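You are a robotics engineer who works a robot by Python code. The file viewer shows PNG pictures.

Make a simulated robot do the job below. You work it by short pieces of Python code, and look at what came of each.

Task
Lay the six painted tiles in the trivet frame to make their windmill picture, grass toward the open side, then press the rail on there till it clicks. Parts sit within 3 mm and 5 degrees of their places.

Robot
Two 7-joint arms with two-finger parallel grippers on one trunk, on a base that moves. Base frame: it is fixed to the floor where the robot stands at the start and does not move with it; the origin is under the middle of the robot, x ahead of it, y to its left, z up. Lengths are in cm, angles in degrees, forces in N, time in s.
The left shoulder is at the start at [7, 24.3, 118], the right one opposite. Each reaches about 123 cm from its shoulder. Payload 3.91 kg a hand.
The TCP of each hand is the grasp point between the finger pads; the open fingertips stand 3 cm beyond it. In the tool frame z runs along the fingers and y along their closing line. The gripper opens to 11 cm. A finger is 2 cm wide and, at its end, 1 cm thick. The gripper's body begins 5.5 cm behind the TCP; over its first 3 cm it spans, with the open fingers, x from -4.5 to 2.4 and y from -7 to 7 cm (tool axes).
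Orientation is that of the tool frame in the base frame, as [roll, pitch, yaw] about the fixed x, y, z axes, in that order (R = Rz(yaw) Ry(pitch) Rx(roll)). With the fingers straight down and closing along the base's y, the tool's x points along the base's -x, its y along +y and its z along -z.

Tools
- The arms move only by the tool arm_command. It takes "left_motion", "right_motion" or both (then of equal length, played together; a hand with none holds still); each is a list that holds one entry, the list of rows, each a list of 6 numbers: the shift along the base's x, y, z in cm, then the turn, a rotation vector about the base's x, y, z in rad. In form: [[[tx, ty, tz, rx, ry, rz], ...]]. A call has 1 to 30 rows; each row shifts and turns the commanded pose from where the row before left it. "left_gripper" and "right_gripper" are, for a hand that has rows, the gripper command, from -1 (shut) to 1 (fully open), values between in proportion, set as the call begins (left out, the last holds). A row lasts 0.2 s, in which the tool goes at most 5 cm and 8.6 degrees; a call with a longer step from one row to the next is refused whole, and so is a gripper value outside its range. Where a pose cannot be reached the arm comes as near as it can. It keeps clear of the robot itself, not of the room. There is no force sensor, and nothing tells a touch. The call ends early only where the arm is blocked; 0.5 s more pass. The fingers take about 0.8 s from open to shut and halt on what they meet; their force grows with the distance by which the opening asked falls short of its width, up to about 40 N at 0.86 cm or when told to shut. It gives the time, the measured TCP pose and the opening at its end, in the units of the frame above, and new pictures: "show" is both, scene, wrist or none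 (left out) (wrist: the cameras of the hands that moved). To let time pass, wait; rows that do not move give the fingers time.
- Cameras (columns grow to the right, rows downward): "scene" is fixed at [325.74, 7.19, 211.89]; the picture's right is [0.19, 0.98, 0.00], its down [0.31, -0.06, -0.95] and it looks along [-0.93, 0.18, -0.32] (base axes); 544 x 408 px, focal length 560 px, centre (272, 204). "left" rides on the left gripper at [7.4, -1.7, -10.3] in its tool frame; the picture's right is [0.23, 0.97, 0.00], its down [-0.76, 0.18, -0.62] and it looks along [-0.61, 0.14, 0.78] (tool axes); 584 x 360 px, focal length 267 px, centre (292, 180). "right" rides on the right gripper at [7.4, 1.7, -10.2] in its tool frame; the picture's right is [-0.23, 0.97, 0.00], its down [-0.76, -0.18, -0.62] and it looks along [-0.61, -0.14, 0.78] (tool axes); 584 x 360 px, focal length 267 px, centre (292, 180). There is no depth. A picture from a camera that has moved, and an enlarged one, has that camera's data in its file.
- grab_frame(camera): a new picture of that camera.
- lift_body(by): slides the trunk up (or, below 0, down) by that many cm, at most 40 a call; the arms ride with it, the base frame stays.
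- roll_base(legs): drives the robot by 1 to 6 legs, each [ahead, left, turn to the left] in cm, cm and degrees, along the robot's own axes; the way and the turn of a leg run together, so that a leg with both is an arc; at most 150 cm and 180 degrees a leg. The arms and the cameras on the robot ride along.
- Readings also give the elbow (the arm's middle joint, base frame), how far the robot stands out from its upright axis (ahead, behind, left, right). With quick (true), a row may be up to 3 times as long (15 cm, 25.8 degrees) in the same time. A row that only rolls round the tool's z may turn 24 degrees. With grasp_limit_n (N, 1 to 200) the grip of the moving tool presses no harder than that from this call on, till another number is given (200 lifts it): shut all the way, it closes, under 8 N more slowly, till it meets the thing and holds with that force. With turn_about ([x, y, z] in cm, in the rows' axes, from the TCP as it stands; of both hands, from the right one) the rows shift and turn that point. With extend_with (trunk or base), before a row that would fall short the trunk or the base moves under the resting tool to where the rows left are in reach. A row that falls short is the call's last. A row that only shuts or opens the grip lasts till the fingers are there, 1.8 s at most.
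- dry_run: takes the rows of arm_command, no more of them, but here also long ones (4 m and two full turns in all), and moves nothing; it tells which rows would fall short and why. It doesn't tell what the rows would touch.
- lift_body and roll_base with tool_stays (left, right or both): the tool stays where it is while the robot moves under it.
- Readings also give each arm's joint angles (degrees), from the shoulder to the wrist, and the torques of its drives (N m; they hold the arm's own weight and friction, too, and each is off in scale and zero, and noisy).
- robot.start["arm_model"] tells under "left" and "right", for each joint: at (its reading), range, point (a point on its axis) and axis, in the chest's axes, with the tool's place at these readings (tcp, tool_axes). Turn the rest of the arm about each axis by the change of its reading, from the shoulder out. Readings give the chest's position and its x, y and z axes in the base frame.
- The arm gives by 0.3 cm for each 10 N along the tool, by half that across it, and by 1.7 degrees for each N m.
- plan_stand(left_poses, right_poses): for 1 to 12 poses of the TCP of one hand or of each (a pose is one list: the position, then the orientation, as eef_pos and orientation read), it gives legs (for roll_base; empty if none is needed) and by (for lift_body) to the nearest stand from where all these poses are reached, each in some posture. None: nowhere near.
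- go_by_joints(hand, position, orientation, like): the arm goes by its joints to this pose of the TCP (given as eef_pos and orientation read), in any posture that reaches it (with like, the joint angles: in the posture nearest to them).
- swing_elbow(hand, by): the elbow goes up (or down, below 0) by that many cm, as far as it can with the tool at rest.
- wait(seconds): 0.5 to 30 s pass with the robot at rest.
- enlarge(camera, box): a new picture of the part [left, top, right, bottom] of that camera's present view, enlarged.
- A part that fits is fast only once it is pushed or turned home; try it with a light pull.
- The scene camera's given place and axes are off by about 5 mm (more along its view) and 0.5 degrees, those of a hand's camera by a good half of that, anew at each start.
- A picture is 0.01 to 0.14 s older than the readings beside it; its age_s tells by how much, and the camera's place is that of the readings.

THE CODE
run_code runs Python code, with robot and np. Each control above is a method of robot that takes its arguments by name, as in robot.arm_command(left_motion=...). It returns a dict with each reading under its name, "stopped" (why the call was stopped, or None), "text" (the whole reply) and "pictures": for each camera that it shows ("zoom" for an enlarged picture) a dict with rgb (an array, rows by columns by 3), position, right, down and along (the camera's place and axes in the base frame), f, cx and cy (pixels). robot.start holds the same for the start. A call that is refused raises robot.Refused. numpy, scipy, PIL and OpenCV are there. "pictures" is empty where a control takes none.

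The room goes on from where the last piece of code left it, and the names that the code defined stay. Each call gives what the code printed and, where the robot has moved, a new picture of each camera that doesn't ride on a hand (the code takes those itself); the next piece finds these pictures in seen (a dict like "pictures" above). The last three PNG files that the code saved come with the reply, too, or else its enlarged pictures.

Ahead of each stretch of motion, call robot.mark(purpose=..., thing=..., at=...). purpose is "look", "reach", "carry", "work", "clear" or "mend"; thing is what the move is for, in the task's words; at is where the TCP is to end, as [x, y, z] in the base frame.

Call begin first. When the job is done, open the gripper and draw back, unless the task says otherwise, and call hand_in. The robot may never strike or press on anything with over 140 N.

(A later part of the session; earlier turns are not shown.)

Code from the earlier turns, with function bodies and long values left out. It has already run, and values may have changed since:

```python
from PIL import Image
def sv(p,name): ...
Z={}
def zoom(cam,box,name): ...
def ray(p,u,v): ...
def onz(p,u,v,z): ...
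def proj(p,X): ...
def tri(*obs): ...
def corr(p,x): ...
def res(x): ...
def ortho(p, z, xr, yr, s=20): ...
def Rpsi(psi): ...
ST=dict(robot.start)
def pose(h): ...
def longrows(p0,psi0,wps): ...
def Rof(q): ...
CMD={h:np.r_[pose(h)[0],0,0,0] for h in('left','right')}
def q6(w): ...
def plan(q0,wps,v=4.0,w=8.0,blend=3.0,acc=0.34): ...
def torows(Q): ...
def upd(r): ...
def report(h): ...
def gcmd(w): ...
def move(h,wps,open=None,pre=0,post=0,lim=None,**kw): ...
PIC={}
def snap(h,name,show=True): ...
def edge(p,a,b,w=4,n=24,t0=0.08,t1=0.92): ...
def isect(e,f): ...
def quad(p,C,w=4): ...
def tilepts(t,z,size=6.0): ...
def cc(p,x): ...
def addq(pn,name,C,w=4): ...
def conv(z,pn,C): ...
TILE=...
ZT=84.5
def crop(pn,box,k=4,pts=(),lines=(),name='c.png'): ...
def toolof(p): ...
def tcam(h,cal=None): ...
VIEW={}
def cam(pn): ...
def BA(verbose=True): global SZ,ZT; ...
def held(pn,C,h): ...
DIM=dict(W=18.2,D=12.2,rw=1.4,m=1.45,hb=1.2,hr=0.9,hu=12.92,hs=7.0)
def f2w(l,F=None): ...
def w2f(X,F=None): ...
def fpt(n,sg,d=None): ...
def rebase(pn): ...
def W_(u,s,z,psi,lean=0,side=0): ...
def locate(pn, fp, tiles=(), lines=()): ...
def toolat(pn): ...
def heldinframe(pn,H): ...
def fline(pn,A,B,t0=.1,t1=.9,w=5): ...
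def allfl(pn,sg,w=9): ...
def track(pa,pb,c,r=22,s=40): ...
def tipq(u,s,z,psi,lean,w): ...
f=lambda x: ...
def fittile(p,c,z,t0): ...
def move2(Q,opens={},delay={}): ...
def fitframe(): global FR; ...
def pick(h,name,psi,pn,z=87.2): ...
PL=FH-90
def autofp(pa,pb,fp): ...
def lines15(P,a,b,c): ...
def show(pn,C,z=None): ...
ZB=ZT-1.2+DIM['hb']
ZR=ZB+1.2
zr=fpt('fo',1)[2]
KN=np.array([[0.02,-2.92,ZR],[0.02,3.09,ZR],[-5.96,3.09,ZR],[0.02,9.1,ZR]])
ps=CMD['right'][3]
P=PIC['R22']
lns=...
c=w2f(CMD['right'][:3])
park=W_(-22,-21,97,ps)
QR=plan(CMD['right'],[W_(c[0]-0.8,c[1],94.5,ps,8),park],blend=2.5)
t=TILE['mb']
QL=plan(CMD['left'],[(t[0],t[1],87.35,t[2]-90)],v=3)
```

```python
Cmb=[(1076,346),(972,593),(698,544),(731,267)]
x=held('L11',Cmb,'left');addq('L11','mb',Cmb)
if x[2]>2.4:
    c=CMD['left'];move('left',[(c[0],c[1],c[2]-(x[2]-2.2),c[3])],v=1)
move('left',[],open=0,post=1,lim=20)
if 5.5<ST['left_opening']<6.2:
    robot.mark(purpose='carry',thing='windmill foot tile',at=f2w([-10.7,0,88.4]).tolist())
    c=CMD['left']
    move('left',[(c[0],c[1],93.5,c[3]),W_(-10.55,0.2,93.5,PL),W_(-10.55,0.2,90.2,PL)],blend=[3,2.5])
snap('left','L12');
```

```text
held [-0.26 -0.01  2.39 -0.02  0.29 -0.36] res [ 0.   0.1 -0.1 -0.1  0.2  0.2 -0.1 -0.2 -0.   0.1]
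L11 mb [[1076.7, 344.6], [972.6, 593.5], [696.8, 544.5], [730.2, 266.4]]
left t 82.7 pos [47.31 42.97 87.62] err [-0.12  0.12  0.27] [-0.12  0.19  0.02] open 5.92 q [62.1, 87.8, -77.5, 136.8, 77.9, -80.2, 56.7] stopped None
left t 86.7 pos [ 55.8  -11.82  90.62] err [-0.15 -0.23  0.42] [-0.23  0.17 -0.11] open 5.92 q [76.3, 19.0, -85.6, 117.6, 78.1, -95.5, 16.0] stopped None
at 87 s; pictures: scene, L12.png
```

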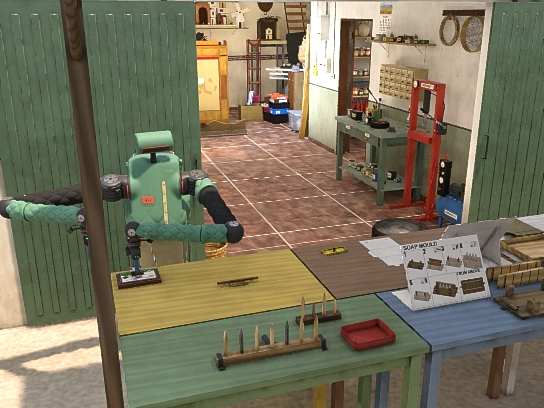

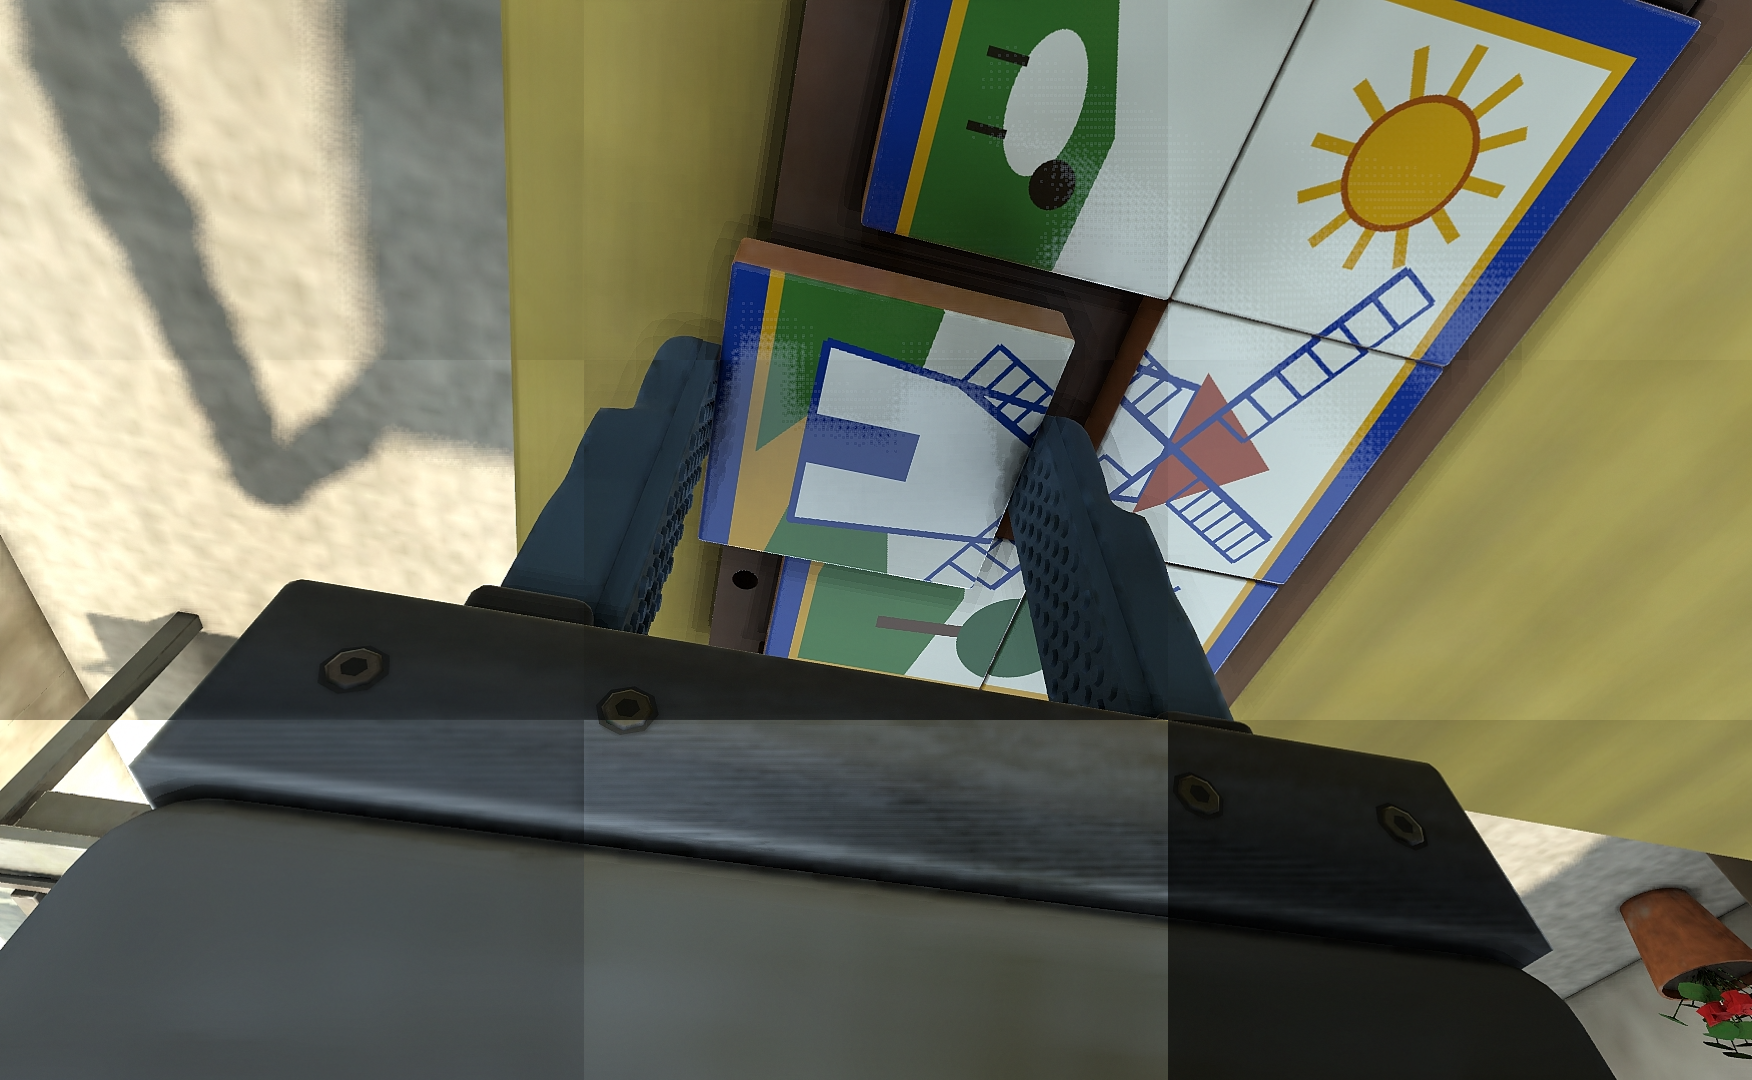

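```python
P=PIC['L12']
KN2=np.array([[0.02,9.09,ZR],[0.02,3.1,ZR],[0.02,-2.89,ZR],[-5.97,3.1,ZR]])
lns=[(fpt('fo',1),fpt('fo',-1),edge(P,(1749,56),(1232,706),w=3)),([0.02,9,ZR],[0.02,-3,ZR],edge(P,(1700,24),(1284,583),w=3)),([-5.97,9,ZR],[-5.97,-3,ZR],edge(P,(1312,3),(1170,298),w=2.5)),(fpt('bn',1),fpt('bn',-1),edge(P,(805,3),(772,215),w=3))]
locate('L12',[('hole',-1,(745,579.5))],tiles=[(f2w(KN2),np.array([(1702,20),(1444,367),(1284,583),(1171,298)]))],lines=lns)
Cmb=[(1076,341),(974,588),(699,539),(733,261)]
H=held('L12',Cmb,'left');heldinframe('L12',H);print(w2f(CMD['left'][:3]))
es=edge(P,(864,225),(1167,299),w=3);print('sheep right edge',show('L12',es),'near',show('L12',edge(P,(908,3),(864,222),w=2.5)))
print('tree near',show('L12',edge(P,(783,562),(765,652),w=2.5)))
crop('L12',(940,490,1060,610),6);
```

```text
view [-0.06  0.17  0.13] [-0.07  0.22  0.02] res [-0.4  3.   1.4  0.1 -1.9 -2.1 -0.8 -0.9  2.1  1.5  2.3 -0.6  1.1 -0.3 -1.7  1.7 -3.   0.7]
held [-0.23  0.    2.52 -0.16 -0.33 -0.19] res [-0.1  0.1  0.3 -0.1 -0.2 -0.1  0.1  0.  -0.1 -0.2]
tcp in frame [-10.88  -0.26  90.47] tile top corners (u,s,z) [[-7.89, 2.51, 87.94], [-7.87, -3.49, 87.98], [-13.89, 2.5, 87.92], [-13.87, -3.5, 87.97]] centre [-10.88  -0.49  87.95]
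[-10.55   0.2   90.2 ]
sheep right edge [[-11.84, 3.06], [-5.98, 3.06]] near [[-11.9, 6.45], [-11.89, 3.13]]
tree near [[-12.0, -5.04], [-11.98, -8.23]]
at 87 s; pictures: c.png
```

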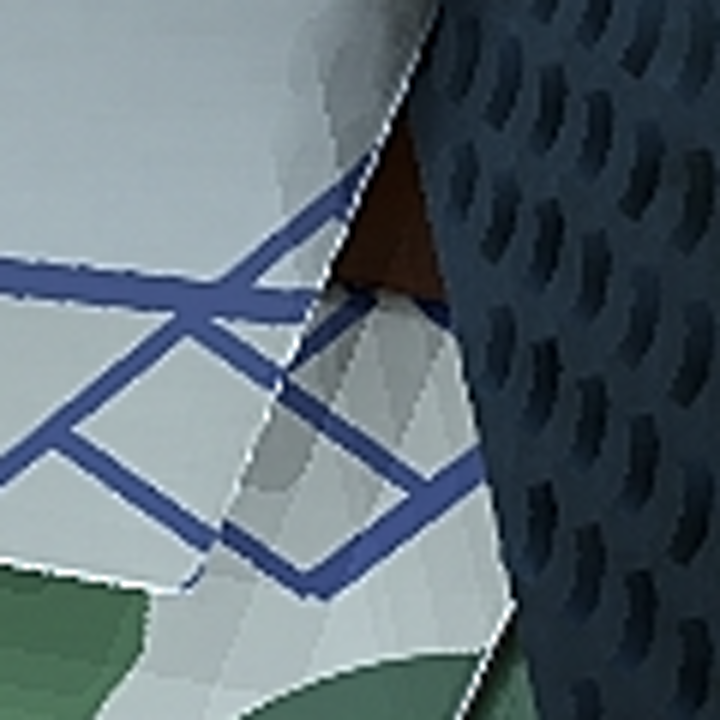

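```python
print('tree left edge',show('L12',[(1003.3,538.7)]))
c=w2f(CMD['left'][:3]);ps=CMD['left'][3]
move('left',[W_(c[0]+0.15,c[1]+0.47,c[2]-0.2,ps)],v=1)
snap('left','L13',False);P=PIC['L13']
def relocate(pa,pb,pts,X,lns0):
    q=[track(pa,pb,u,r=16,s=45) for u in pts];x0=VIEW[pa].copy()
    locate(pb,[],tiles=[(f2w(X),np.array(q))])
    L=[]
    for A,B,e in lns0:
        z=A[2];a,b=[proj(cam(pb),onz(cam(pa),*u,z)) for u in e];L.append((A,B,edge(PIC[pb],a,b,w=3,t0=.15,t1=.85)))
    locate(pb,[],tiles=[(f2w(X),np.array(q))],lines=L);return q,L
pts=[(1444,367),(1284,583),(1171,298),(745,579.5)]
X=np.array([w2f(onz(cam('L12'),*u,z)) for u,z in zip(pts,[ZR,ZR,ZR,ZB])])
pts13,lns13=relocate('L12','L13',pts,X,lns)
H=held('L13',Cmb,'left');heldinframe('L13',H);print(w2f(CMD['left'][:3]))
a,b=proj(cam('L13'),f2w(np.array([[-11.8,3.06,ZR],[-6.1,3.06,ZR]])));es=edge(P,a,b,w=4);print('sheep right edge',show('L13',es))
crop('L13',(660,180,1300,680),2.2);
```

```text
tree left edge [[-7.08, -3.12]]
left t 88.1 pos [ 55.95 -11.03  90.32] err [-0.08  0.08  0.32] [-0.13  0.18 -0.01] open 5.92 q [76.2, 19.9, -85.6, 118.1, 78.0, -95.3, 15.6] stopped None
view [-0.04 -0.14  0.2 ] [-0.01  0.05  0.21] res [-23.1  33.3   2.1  -0.2   0.7  -1.8  -0.2  -0.1]
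view [-0.07  0.07  0.27] [-0.08  0.04  0.2 ] res [  2.8   1.3  -0.9  -0.9  -0.4  -0.9   0.2   0.3 -23.8  33.4   1.5  -0.6   1.1  -1.4  -0.2   0.2]
held [-0.23  0.    2.52 -0.2  -0.35 -0.19] res [-0.1  0.1  0.3 -0.1 -0.2 -0.1  0.1  0.  -0.1 -0.2]
tcp in frame [-10.63   0.47  90.25] tile top corners (u,s,z) [[-7.64, 3.24, 87.71], [-7.62, -2.76, 87.77], [-13.63, 3.23, 87.69], [-13.62, -2.77, 87.74]] centre [-10.63   0.23  87.73]
[-10.4    0.67  90.  ]
sheep right edge [[-11.8, 3.13], [-6.11, 3.12]]
at 88 s; pictures: scene, c.png
```

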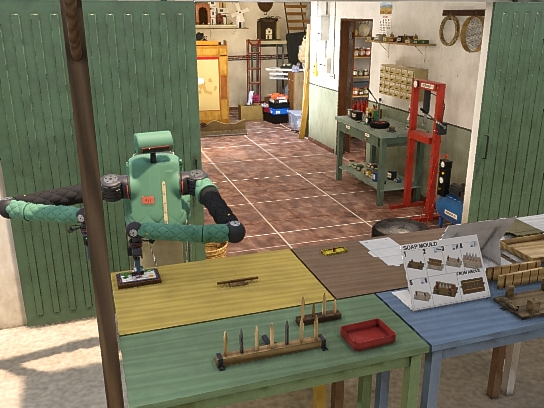

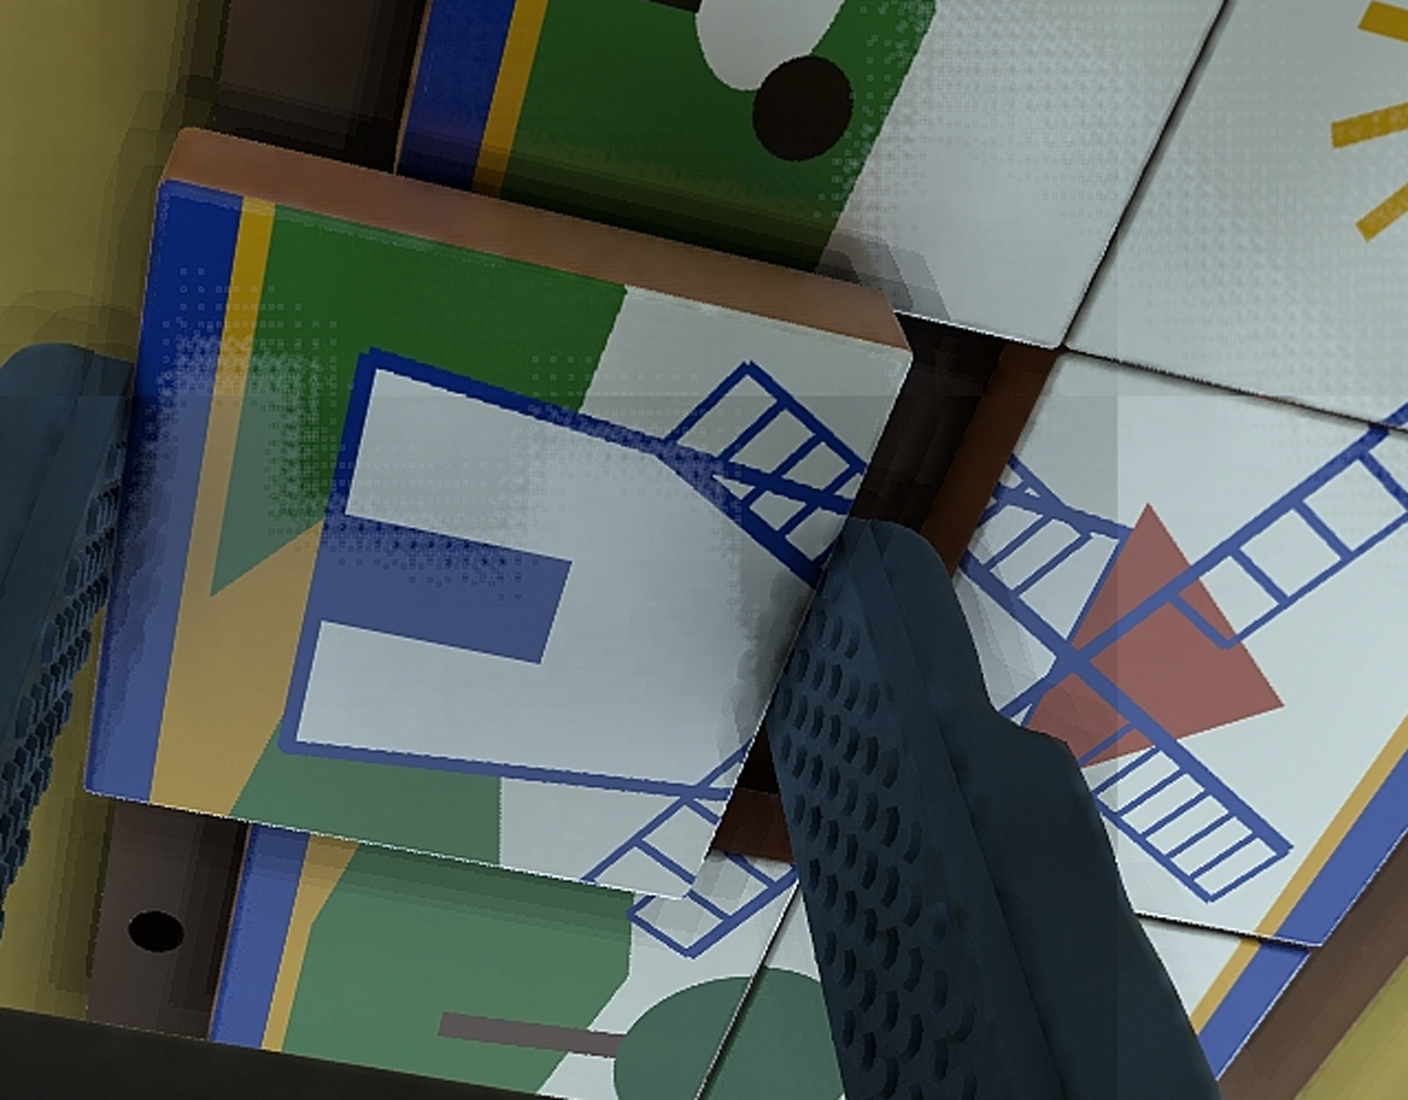

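```python
snap('left','L14',False)
print(track('L13','L14',(1143,337)),PIC['L13']['position'],PIC['L14']['position'])
def locmid(pn,seed):
    # seed = picture of (four-corner, mt far-right corner, right hole); then refine on edges
    X3=X[[2,1,3]];locate(pn,[],tiles=[(f2w(X3),np.array(seed))]);L=[]
    for A,B,sa,sb in[([DIM['rw'],0,zr],[DIM['rw'],1,zr],7,-6),([0.02,0,ZR],[0.02,1,ZR],8,-2.5),([-5.97,0,ZR],[-5.97,1,ZR],6.2,3.3)]:
        a,b=proj(cam(pn),f2w(np.array([[A[0],sa,A[2]],[A[0],sb,A[2]]])));L.append((A,B,edge(PIC[pn],a,b,w=3.5)))
    a,b=proj(cam(pn),f2w(np.array([[-0.2,3.1,ZR],[-5.8,3.1,ZR]])));L.append(([0,3.1,ZR],[-6,3.1,ZR],edge(PIC[pn],a,b,w=3.5)))
    locate(pn,[],tiles=[(f2w(X3),np.array(seed))],lines=L)
    for nm,s_ in(('sheep',3.06),('tree',-3.12)):
        a,b=proj(cam(pn),f2w(np.array([[-6.15,s_,ZR],[-7.2,s_,ZR]])));print(nm,show(pn,edge(PIC[pn],a,b,w=4,n=10)))
seed=[track('L13','L14',pts13[i],r=16,s=20) for i in(2,1,3)]
locmid('L14',seed);heldinframe('L14',H);
```

```text
[1142.99866713  337.00332452] [ 53.05  -4.04 100.56] [ 53.05  -4.04 100.56]
view [ 0.   -0.01  0.1 ] [-0.05  0.06  0.12] res [-0.1  0.2 -0.1  0.3  0.3 -0.5]
view [0.   0.05 0.12] [-0.08  0.06  0.13] res [-2.1 -0.6  1.1  1.7 -0.   0.6  0.1  0.3  0.7  0.   0.3  0.2  0.4 -0.4]
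sheep [[-6.15, 3.06], [-7.2, 3.05]]
tree [[-6.15, -3.1], [-7.18, -3.25]]
tcp in frame [-10.65   0.5   90.31] tile top corners (u,s,z) [[-7.66, 3.28, 87.77], [-7.63, -2.72, 87.82], [-13.66, 3.26, 87.76], [-13.63, -2.74, 87.81]] centre [-10.65   0.27  87.79]
at 88 s; pictures: 503_zoom.png, 504_zoom.png, 505_zoom.png
```

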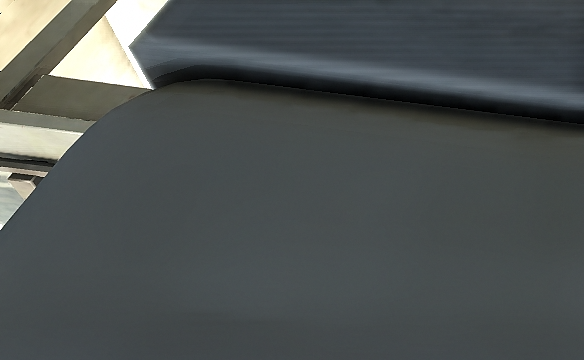

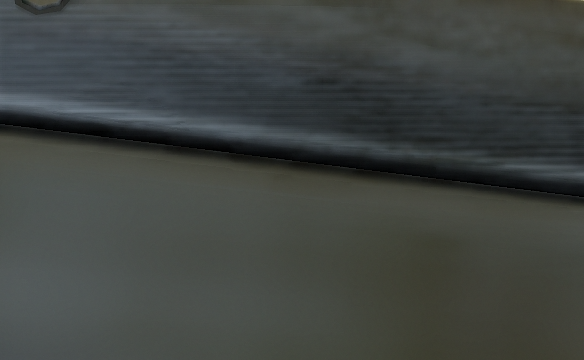

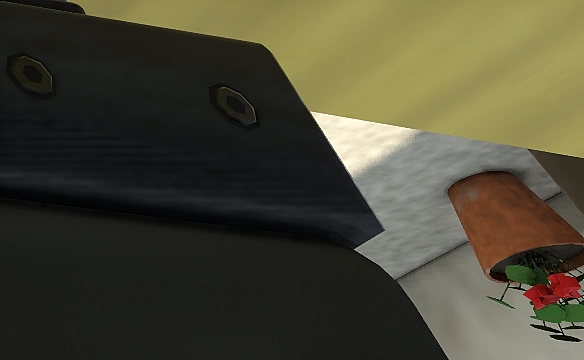

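```python
c=w2f(CMD['left'][:3])
move('left',[W_(c[0],c[1]-0.25,c[2]-0.08,ps)],v=0.15,acc=1)
snap('left','L15',False)
seed=[track('L14','L15',u,r=16,s=30) for u in seed]
locmid('L15',seed);heldinframe('L15',H);crop('L15',(660,180,1300,680),1.8);
```

```text
left t 88.7 pos [ 55.77 -11.29  90.32] err [-0.29  0.06  0.4 ] [-0.13  0.18 -0.01] open 5.92 q [76.1, 19.7, -85.7, 118.0, 77.9, -95.4, 15.7] stopped None
view [ 0.    0.03 -0.01] [-0.09 -0.01  0.1 ] res [-0.5  0.2  0.3  0.1  0.3 -0.3]
view [0.   0.13 0.01] [-0.14 -0.01  0.11] res [-2.3 -0.6  1.2  1.6  0.   0.7  0.2  0.3  0.4  0.1  0.6 -0.1  0.5 -0.2]
sheep [[-6.15, 3.06], [-7.2, 3.06]]
tree [[-6.15, -3.12], [-7.2, -3.15]]
tcp in frame [-10.75   0.32  90.22] tile top corners (u,s,z) [[-7.76, 3.09, 87.68], [-7.74, -2.91, 87.73], [-13.76, 3.07, 87.67], [-13.74, -2.93, 87.72]] centre [-10.75   0.08  87.7 ]
at 89 s; pictures: scene, c.png
```

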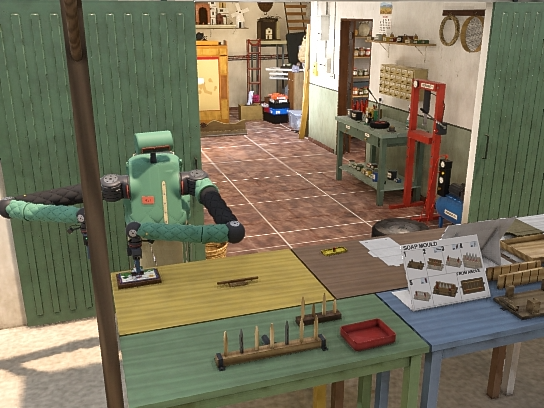

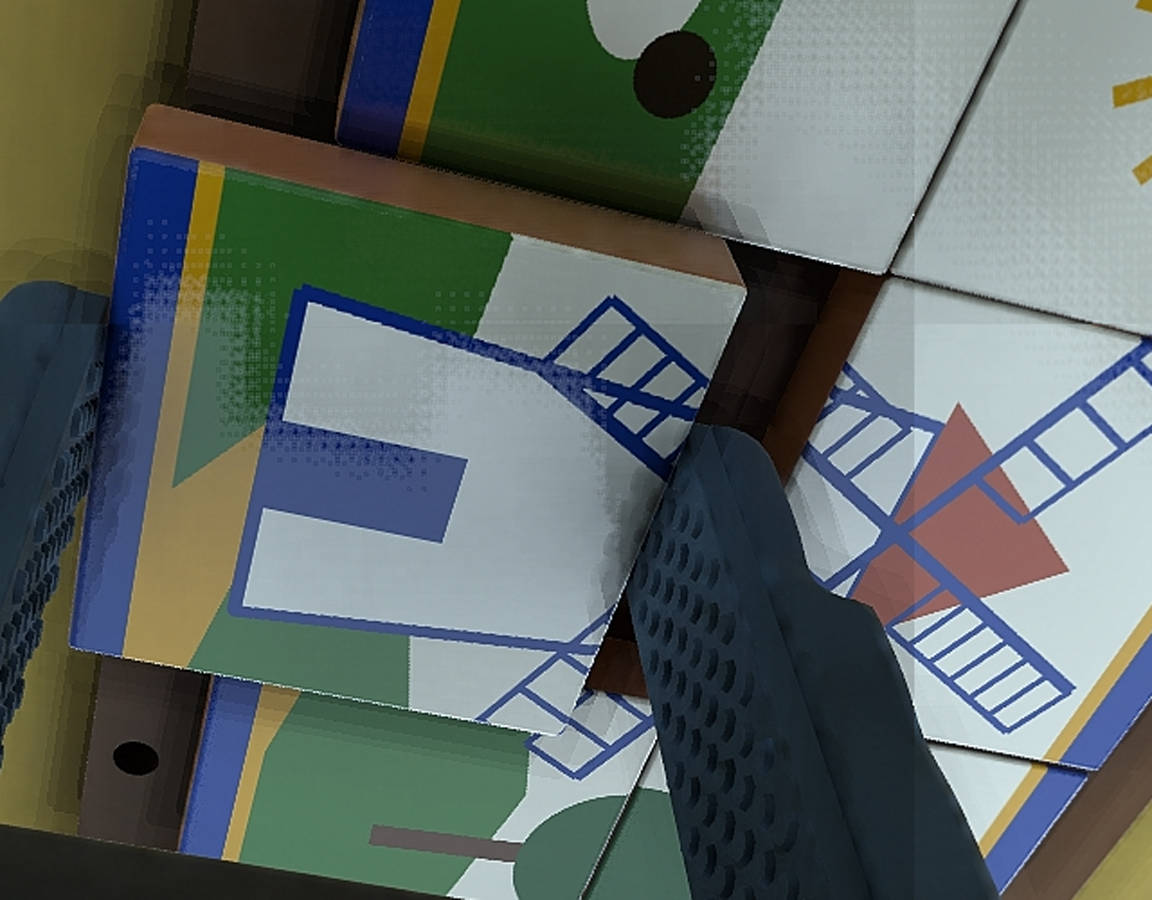

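```python
c=w2f(CMD['left'][:3])
q1=W_(c[0],c[1]-0.12,c[2],ps);q=lambda dz:W_(c[0]+0.03,c[1]-0.12,c[2]-dz,ps)
Q=np.array([CMD['left'],q1,q(0.04),q(0.15),q(0.35),q(0.65),q(1.0),q(1.25)])
move2({'left':Q})
snap('left','L16');
```

```text
left t 90.4 pos [ 55.9  -11.41  88.89] err [-0.21  0.06  0.22] [-0.24  0.27 -0.01] open 5.92 q [75.3, 19.6, -86.4, 117.5, 76.8, -94.7, 15.4] stopped None
at 90 s; pictures: scene, L16.png
```

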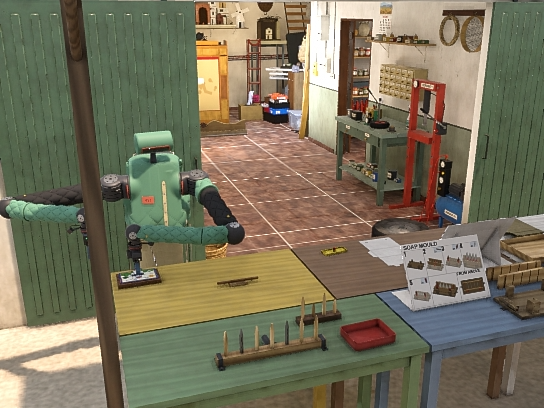

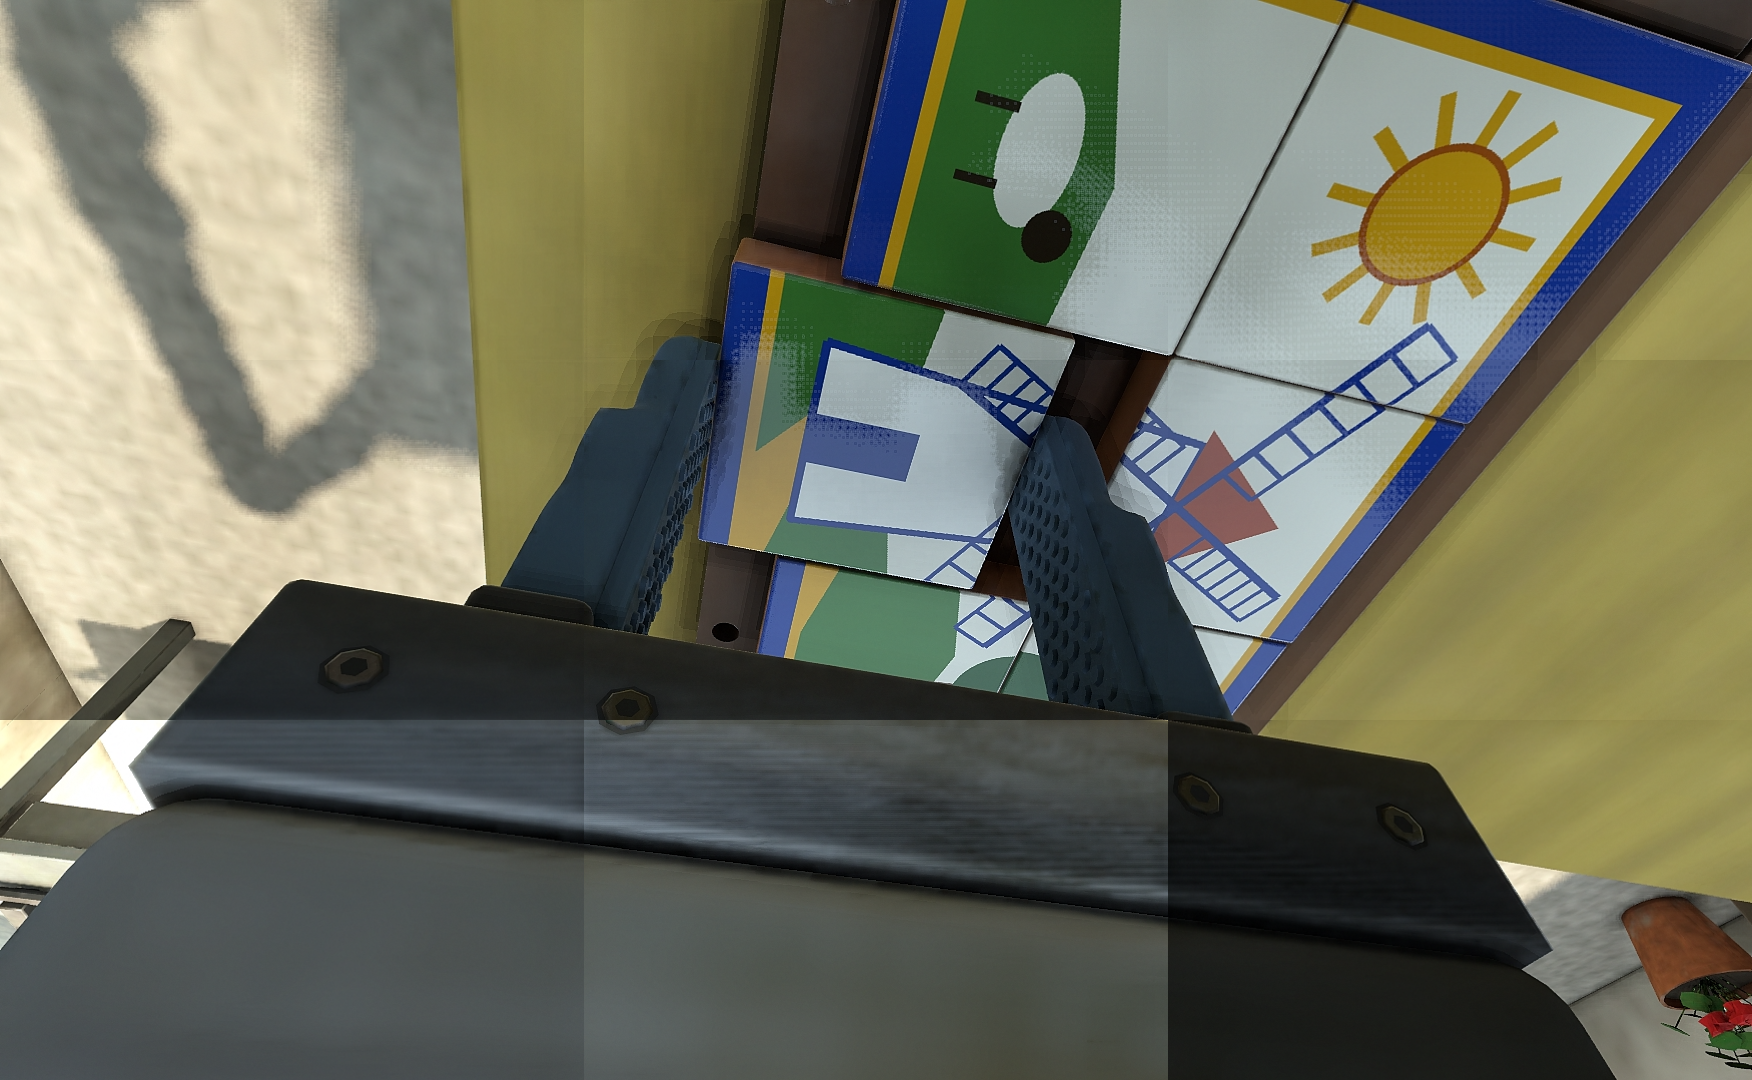

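```python
seed=[(1175,355),(1292,642),(725.5,632)]
locmid('L16',seed);H=held('L16',Cmb,'left');heldinframe('L16',H)
c=w2f(CMD['left'][:3]);off=w2f(toolat('L16')[0])-c;print(c,off)
move('left',[],open=6.6,post=1)
robot.mark(purpose='work',thing='windmill foot tile',at=f2w([-9.2,0,89]).tolist())
move('left',[tipq(c[0]-3.3,c[1]-0.15,ZB+0.55-off[2],ps,10,6.6),tipq(-11.97-off[0]+0.15,c[1]-0.15,ZB+0.55-off[2],ps,10,6.6)],v=0.9,w=5,blend=0.3,acc=.5)
p=snap('left','L17');
```

```text
view [-0.07  0.13 -0.08] [-0.04  0.26 -0.02] res [-0.7 -0.3  0.5  0.4  0.4  0.2]
view [-0.07  0.23 -0.02] [-0.07  0.26  0.  ] res [-2.6 -0.9  1.4  1.6 -0.   0.3  0.5  0.6  0.  -1.2  0.8 -0.3  0.2  0.2]
sheep [[-6.15, 3.06], [-7.2, 3.06]]
tree [[-6.15, -3.12], [-7.2, -3.11]]
held [-0.21 -0.01  2.48 -0.14 -0.13 -0.16] res [ 0.1  0.  -0.2 -0.   0.2  0.1 -0.1 -0.1 -0.1 -0.1]
tcp in frame [-10.67   0.15  88.88] tile top corners (u,s,z) [[-7.7, 2.95, 86.38], [-7.67, -3.05, 86.41], [-13.7, 2.93, 86.38], [-13.67, -3.07, 86.41]] centre [-10.69  -0.06  86.39]
[-10.37   0.3   88.67] [-0.29765612 -0.1458497   0.20766432]
left t 91.4 pos [ 55.9  -11.45  88.9 ] err [-0.21  0.02  0.23] [-0.08 -0.11 -0.11] open 6.89 q [75.4, 19.6, -86.5, 117.6, 76.5, -94.7, 15.5] stopped None
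left t 93.0 pos [ 57.4  -11.44  89.51] err [-0.29 -0.06  0.42] [ 0.15  0.33 -0.1 ] open 6.7 q [77.7, 18.8, -89.0, 118.9, 68.6, -96.1, 17.3] stopped None
at 93 s; pictures: scene, L17.png
```

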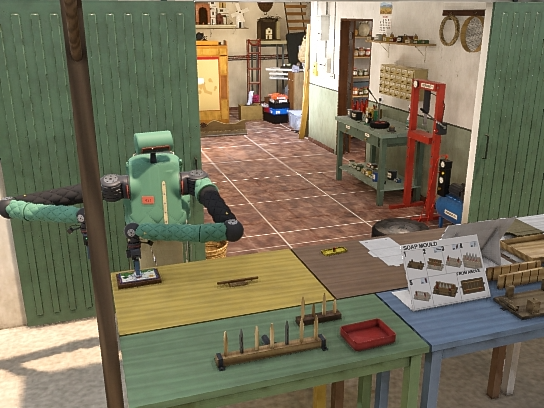

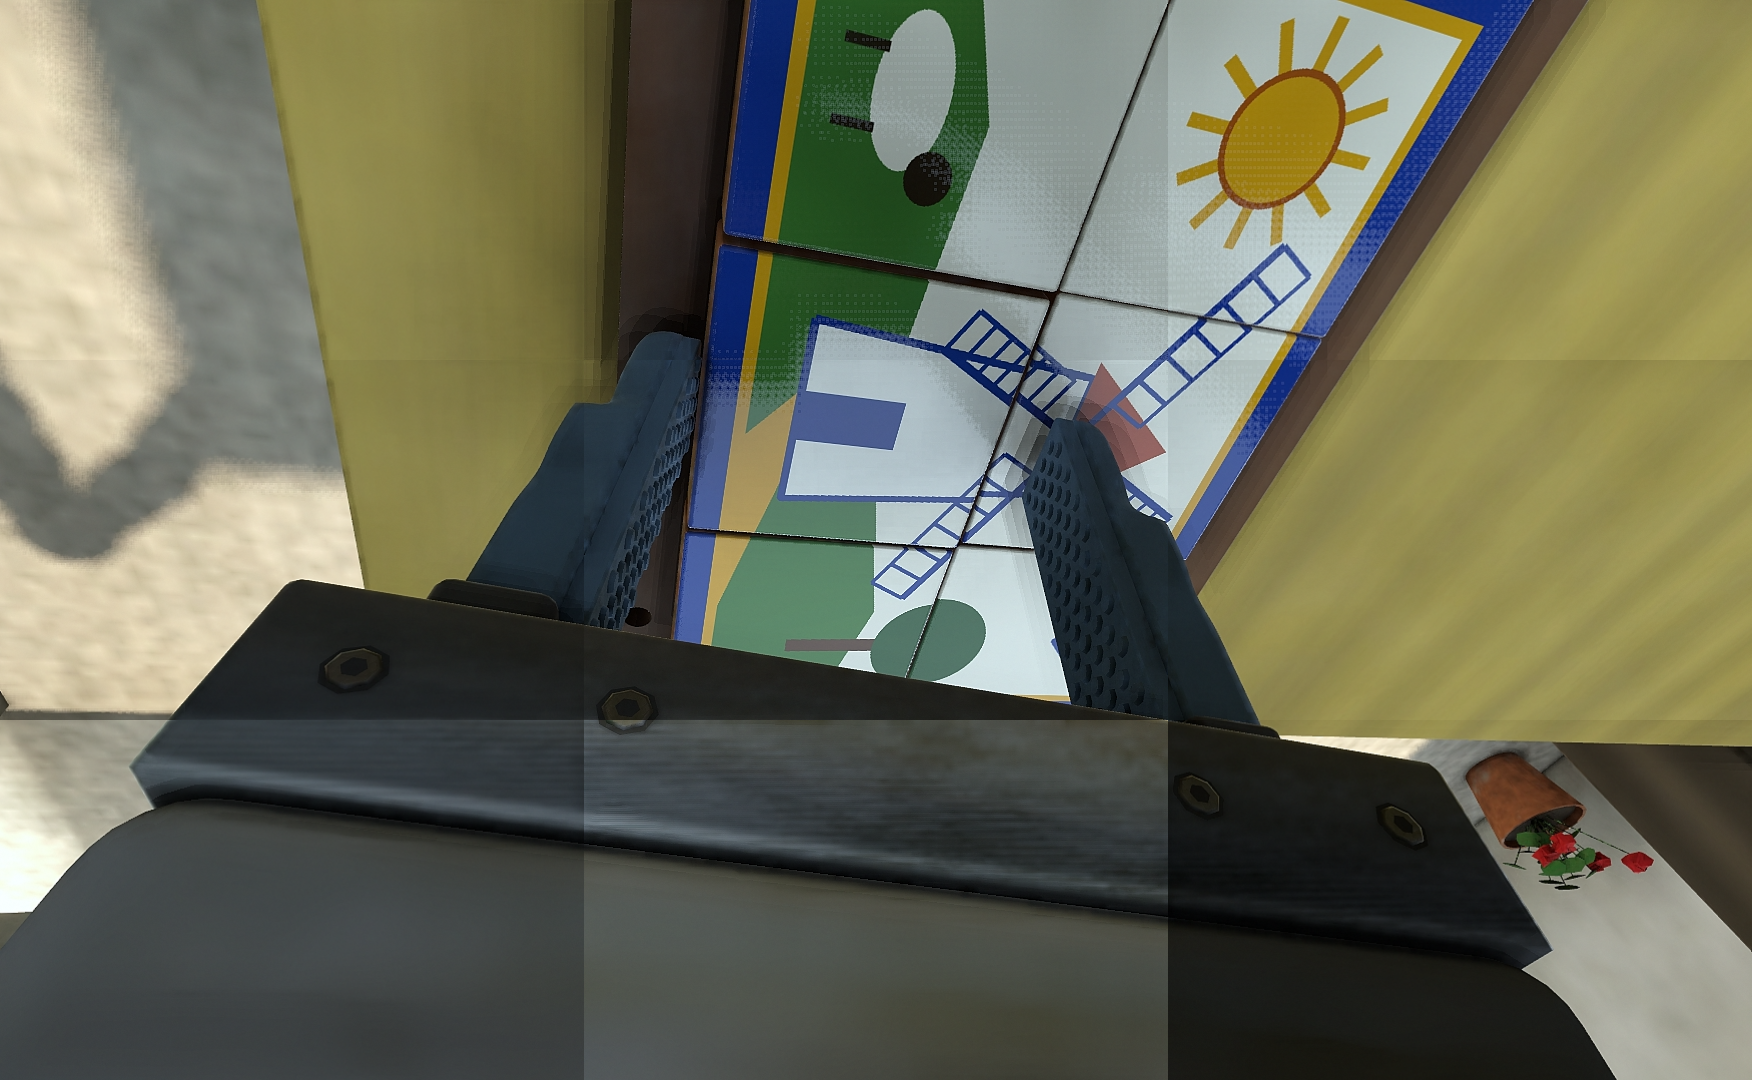

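```python
za=zoom('scene',[214,274,238,292],'ra');zb=zoom('scene',[238,270,262,288],'rb')
print(za['f'],za['cx'],za['cy'],zb['cx'],zb['cy'])
a=crop('L1',(90,280,480,560),2.2,name=None);b=crop('L2',(0,440,390,720),2.2,name=None);Image.fromarray(np.vstack([a,b])).save('c.png')
```

```text
8967.8 1008.0 -1060.0 624.0 -996.0
at 93 s; pictures: ra.png, rb.png, c.png
```

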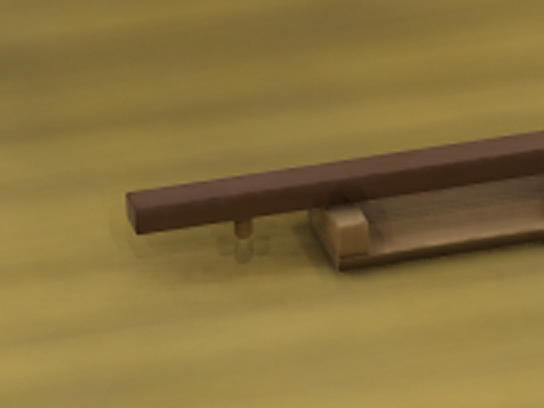

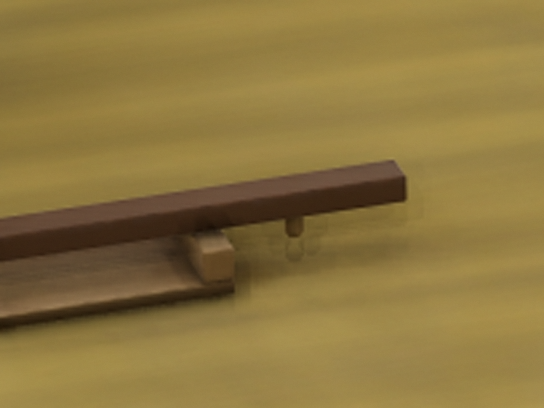

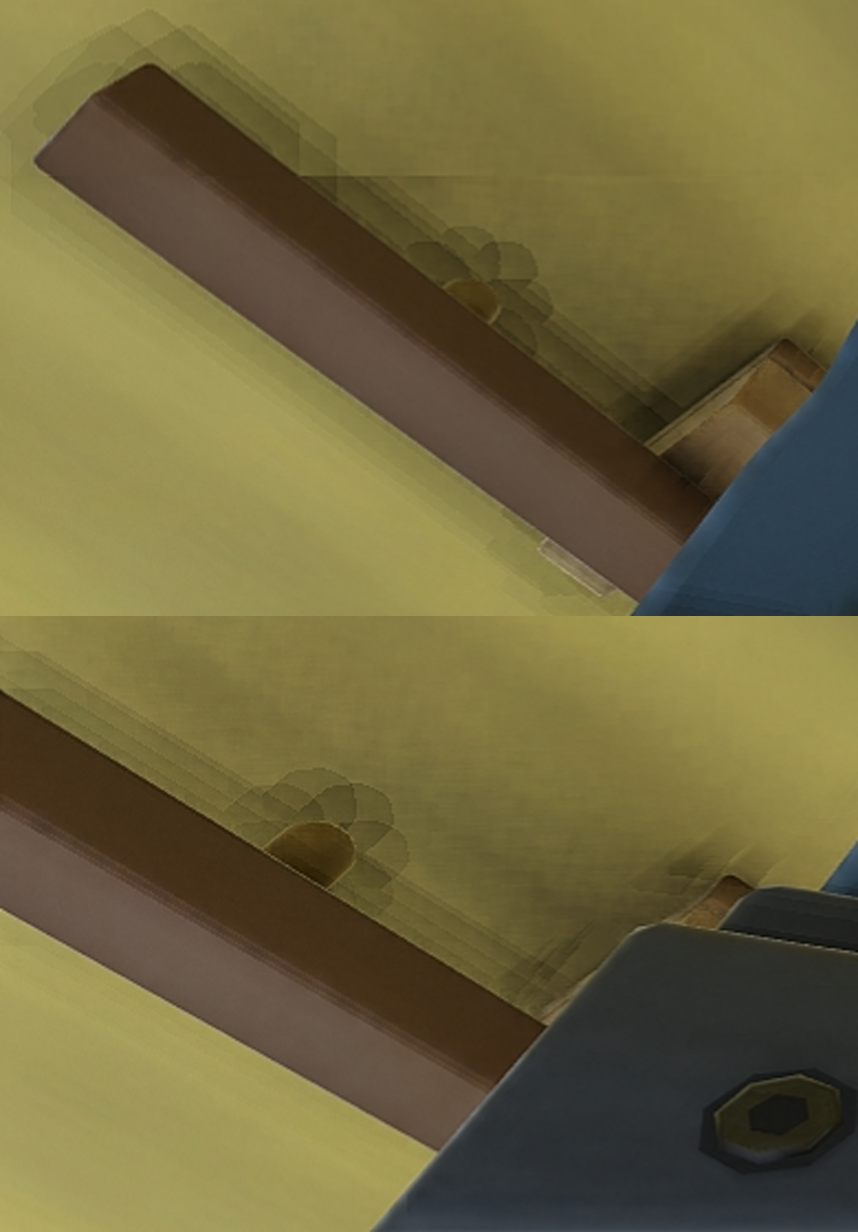

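```python
BA(False)
ZB=ZT-1.2+DIM['hb'];ZR=ZB+1.2;zr=fpt('fo',1)[2]
c0=quad(PIC['L0'],[(1058,281),(1526,330),(1510,357),(1053,310)],2.5)
Xr=np.array([onz(cam('L0'),*u,ZT+0.92) for u in c0]);print(Xr.round(2),np.linalg.norm(Xr-np.roll(Xr,1,0),axis=1))
rc=Xr.mean(0);d=Xr[1]+Xr[2]-Xr[0]-Xr[3];rh=np.degrees(np.arctan2(d[1],d[0]))-90;print(rc,rh)
c=w2f(CMD['left'][:3])
robot.mark(purpose='reach',thing='rail',at=[rc[0],rc[1],88.7])
move('left',[W_(c[0]-0.8,c[1],94.5,ps,8),(rc[0],rc[1],95,rh-90),(rc[0],rc[1],92.5,rh-90)],open=3.4,blend=[2.5,2])
snap('left','L18');
```

```text
L [-0.05  0.12 -0.34] [ 0.03 -0.06 -0.55] [0.03 0.07 0.1 ] R [-0.19  0.09 -0.15] [ 0.19  0.32 -0.24] [0.03 0.07 0.09]
ZT,size,fw,fy,fz [85.2    5.977  0.97   0.109  3.083] [0.108 0.009 0.012 0.022 0.098] cost 44.4
{'bird': [74.59, 9.61, 177.03], 'mb': [47.4, 42.87, 96.81], 'mt': [102.36, -5.1, -30.98], 'sheep': [56.0, 5.95, -164.56], 'sun': [61.53, 35.31, 140.02], 'sun2': [58.46, 29.3, 139.23], 'tree': [79.18, -0.13, -141.92]}
{'railA': [76.11, 27.35, 86.08], 'railB': [77.29, 27.55, 86.3]}
[[76.13 27.42 86.12]
 [73.41 48.41 86.12]
 [74.68 48.58 86.12]
 [77.43 27.6  86.12]] [ 1.31492117 21.1690463   1.27617778 21.1670965 ]
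[75.41391533 38.0023282  86.11982869] 7.434803566356905
left t 97.3 pos [75.29 38.05 92.69] err [-0.12  0.05  0.19] [-0.   -0.   -0.03] open 3.36 q [78.2, 61.2, -80.9, 105.3, 84.0, -89.9, -38.9] stopped None
at 97 s; pictures: scene, L18.png
```

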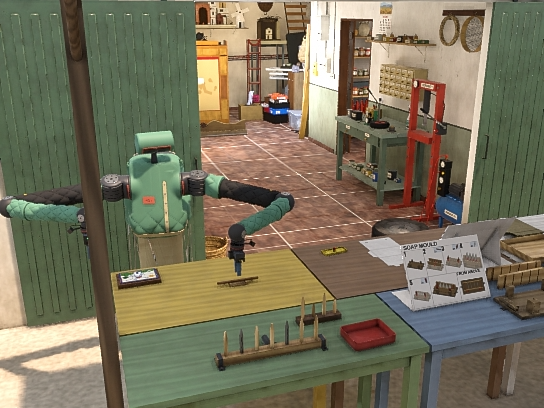

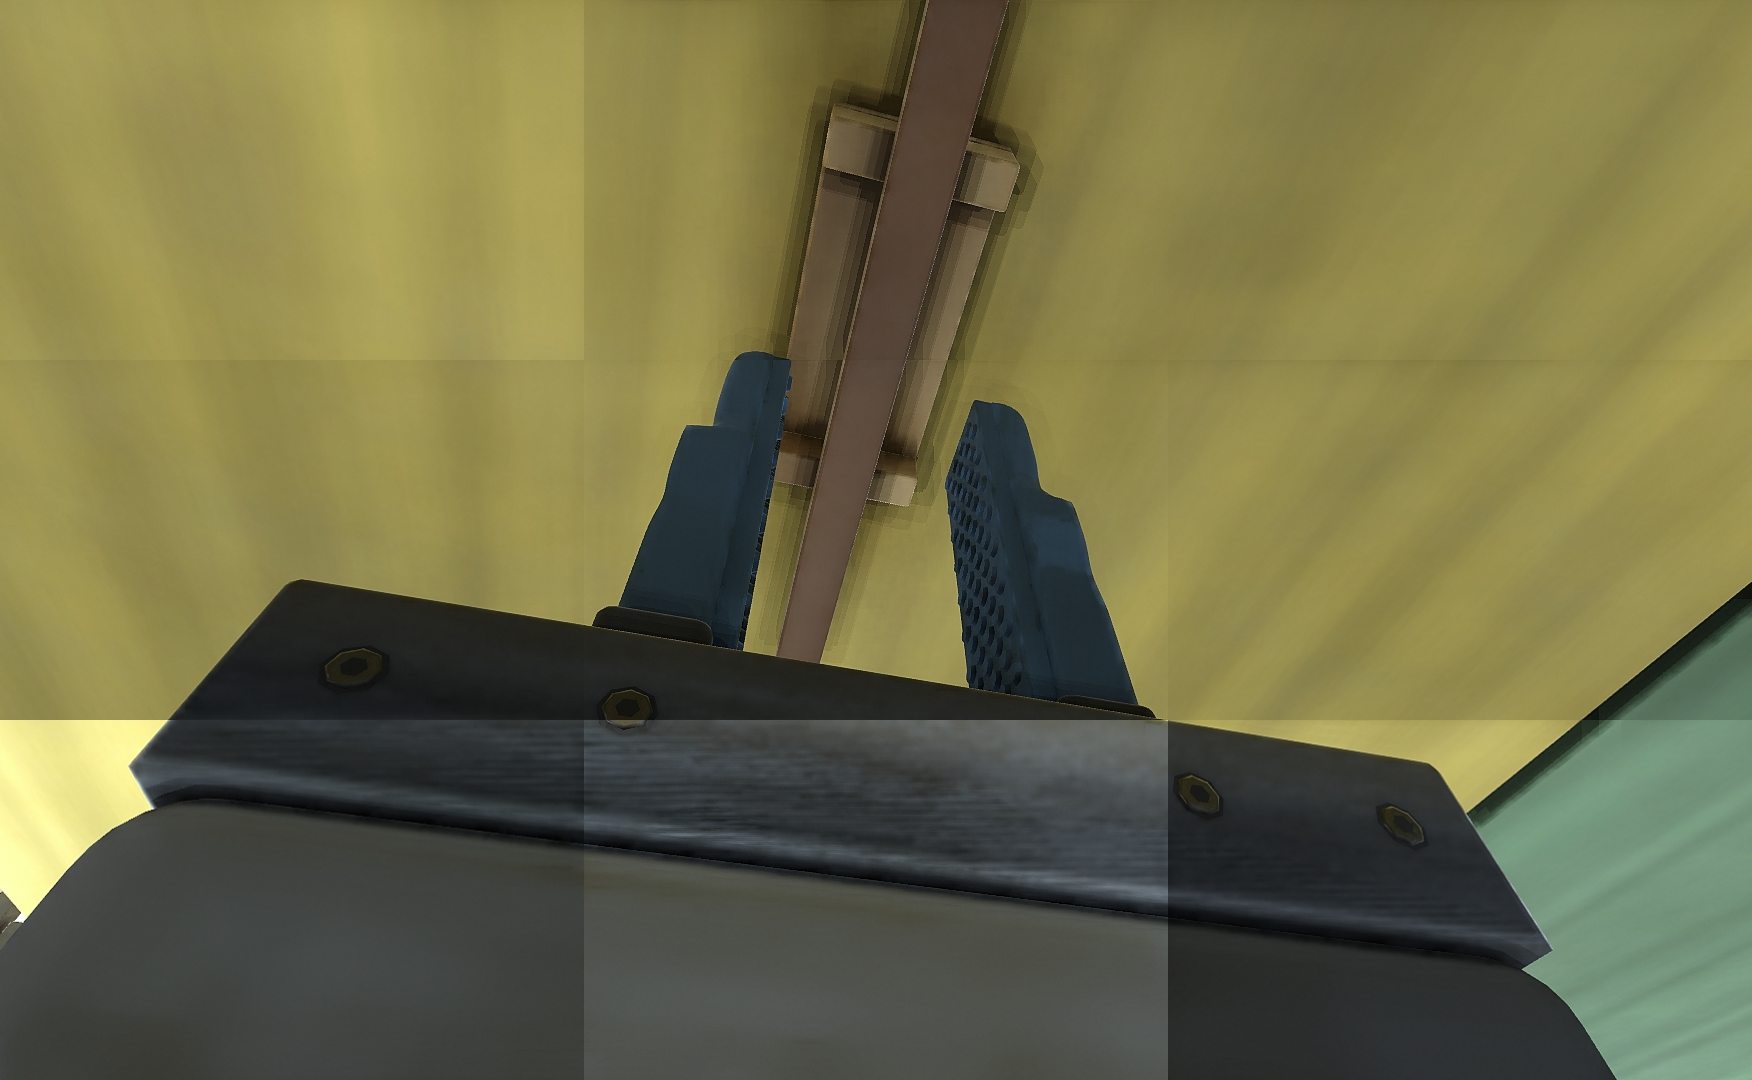

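```python
RH=rh
def w2r(X):
    return w2f(X,np.array([rc[0],rc[1],RH]))
zp=ZT+0.02
P=PIC['L18'];p=cam('L18')
print('posts L18',[w2r(onz(p,*u,zp)).round(2)[:2].tolist() for u in[(830,117),(823,166),(1020,166),(1005,212),(917,478),(909,506)]])
e1=edge(P,(924,3),(777,655),w=3);e2=edge(P,(1007,3),(820,661),w=3)
print('edges',[w2r(onz(p,*u,ZT+.92)).round(2)[:2].tolist() for u in (*e1,*e2)])
p0=cam('L0')
print('posts L0',[w2r(onz(p0,*u,zp)).round(2)[:2].tolist() for u in[(1196,262),(1222,263),(1169,343),(1191,346),(1375,282),(1400,285),(1332,358),(1355,360)]])
crop('L0',(1140,230,1420,380),5)
zf=zoom('scene',[110,258,168,298],'frame');Z['frame0']=zf
zoom('scene',[212,255,264,294],'railh');
```

```text
posts L18 [[-2.22, 4.3], [-2.18, 3.36], [1.8, 4.32], [1.8, 3.37], [1.78, -3.72], [1.81, -4.68]]
edges [[-0.93, 6.64], [-0.92, -10.45], [0.5, 6.98], [0.49, -10.41]]
posts L0 [[-1.83, -4.7], [-1.9, -3.57], [1.92, -4.62], [1.96, -3.56], [-1.8, 3.4], [-1.79, 4.56], [1.85, 3.18], [1.83, 4.29]]
at 97 s; pictures: c.png, frame.png, railh.png
```

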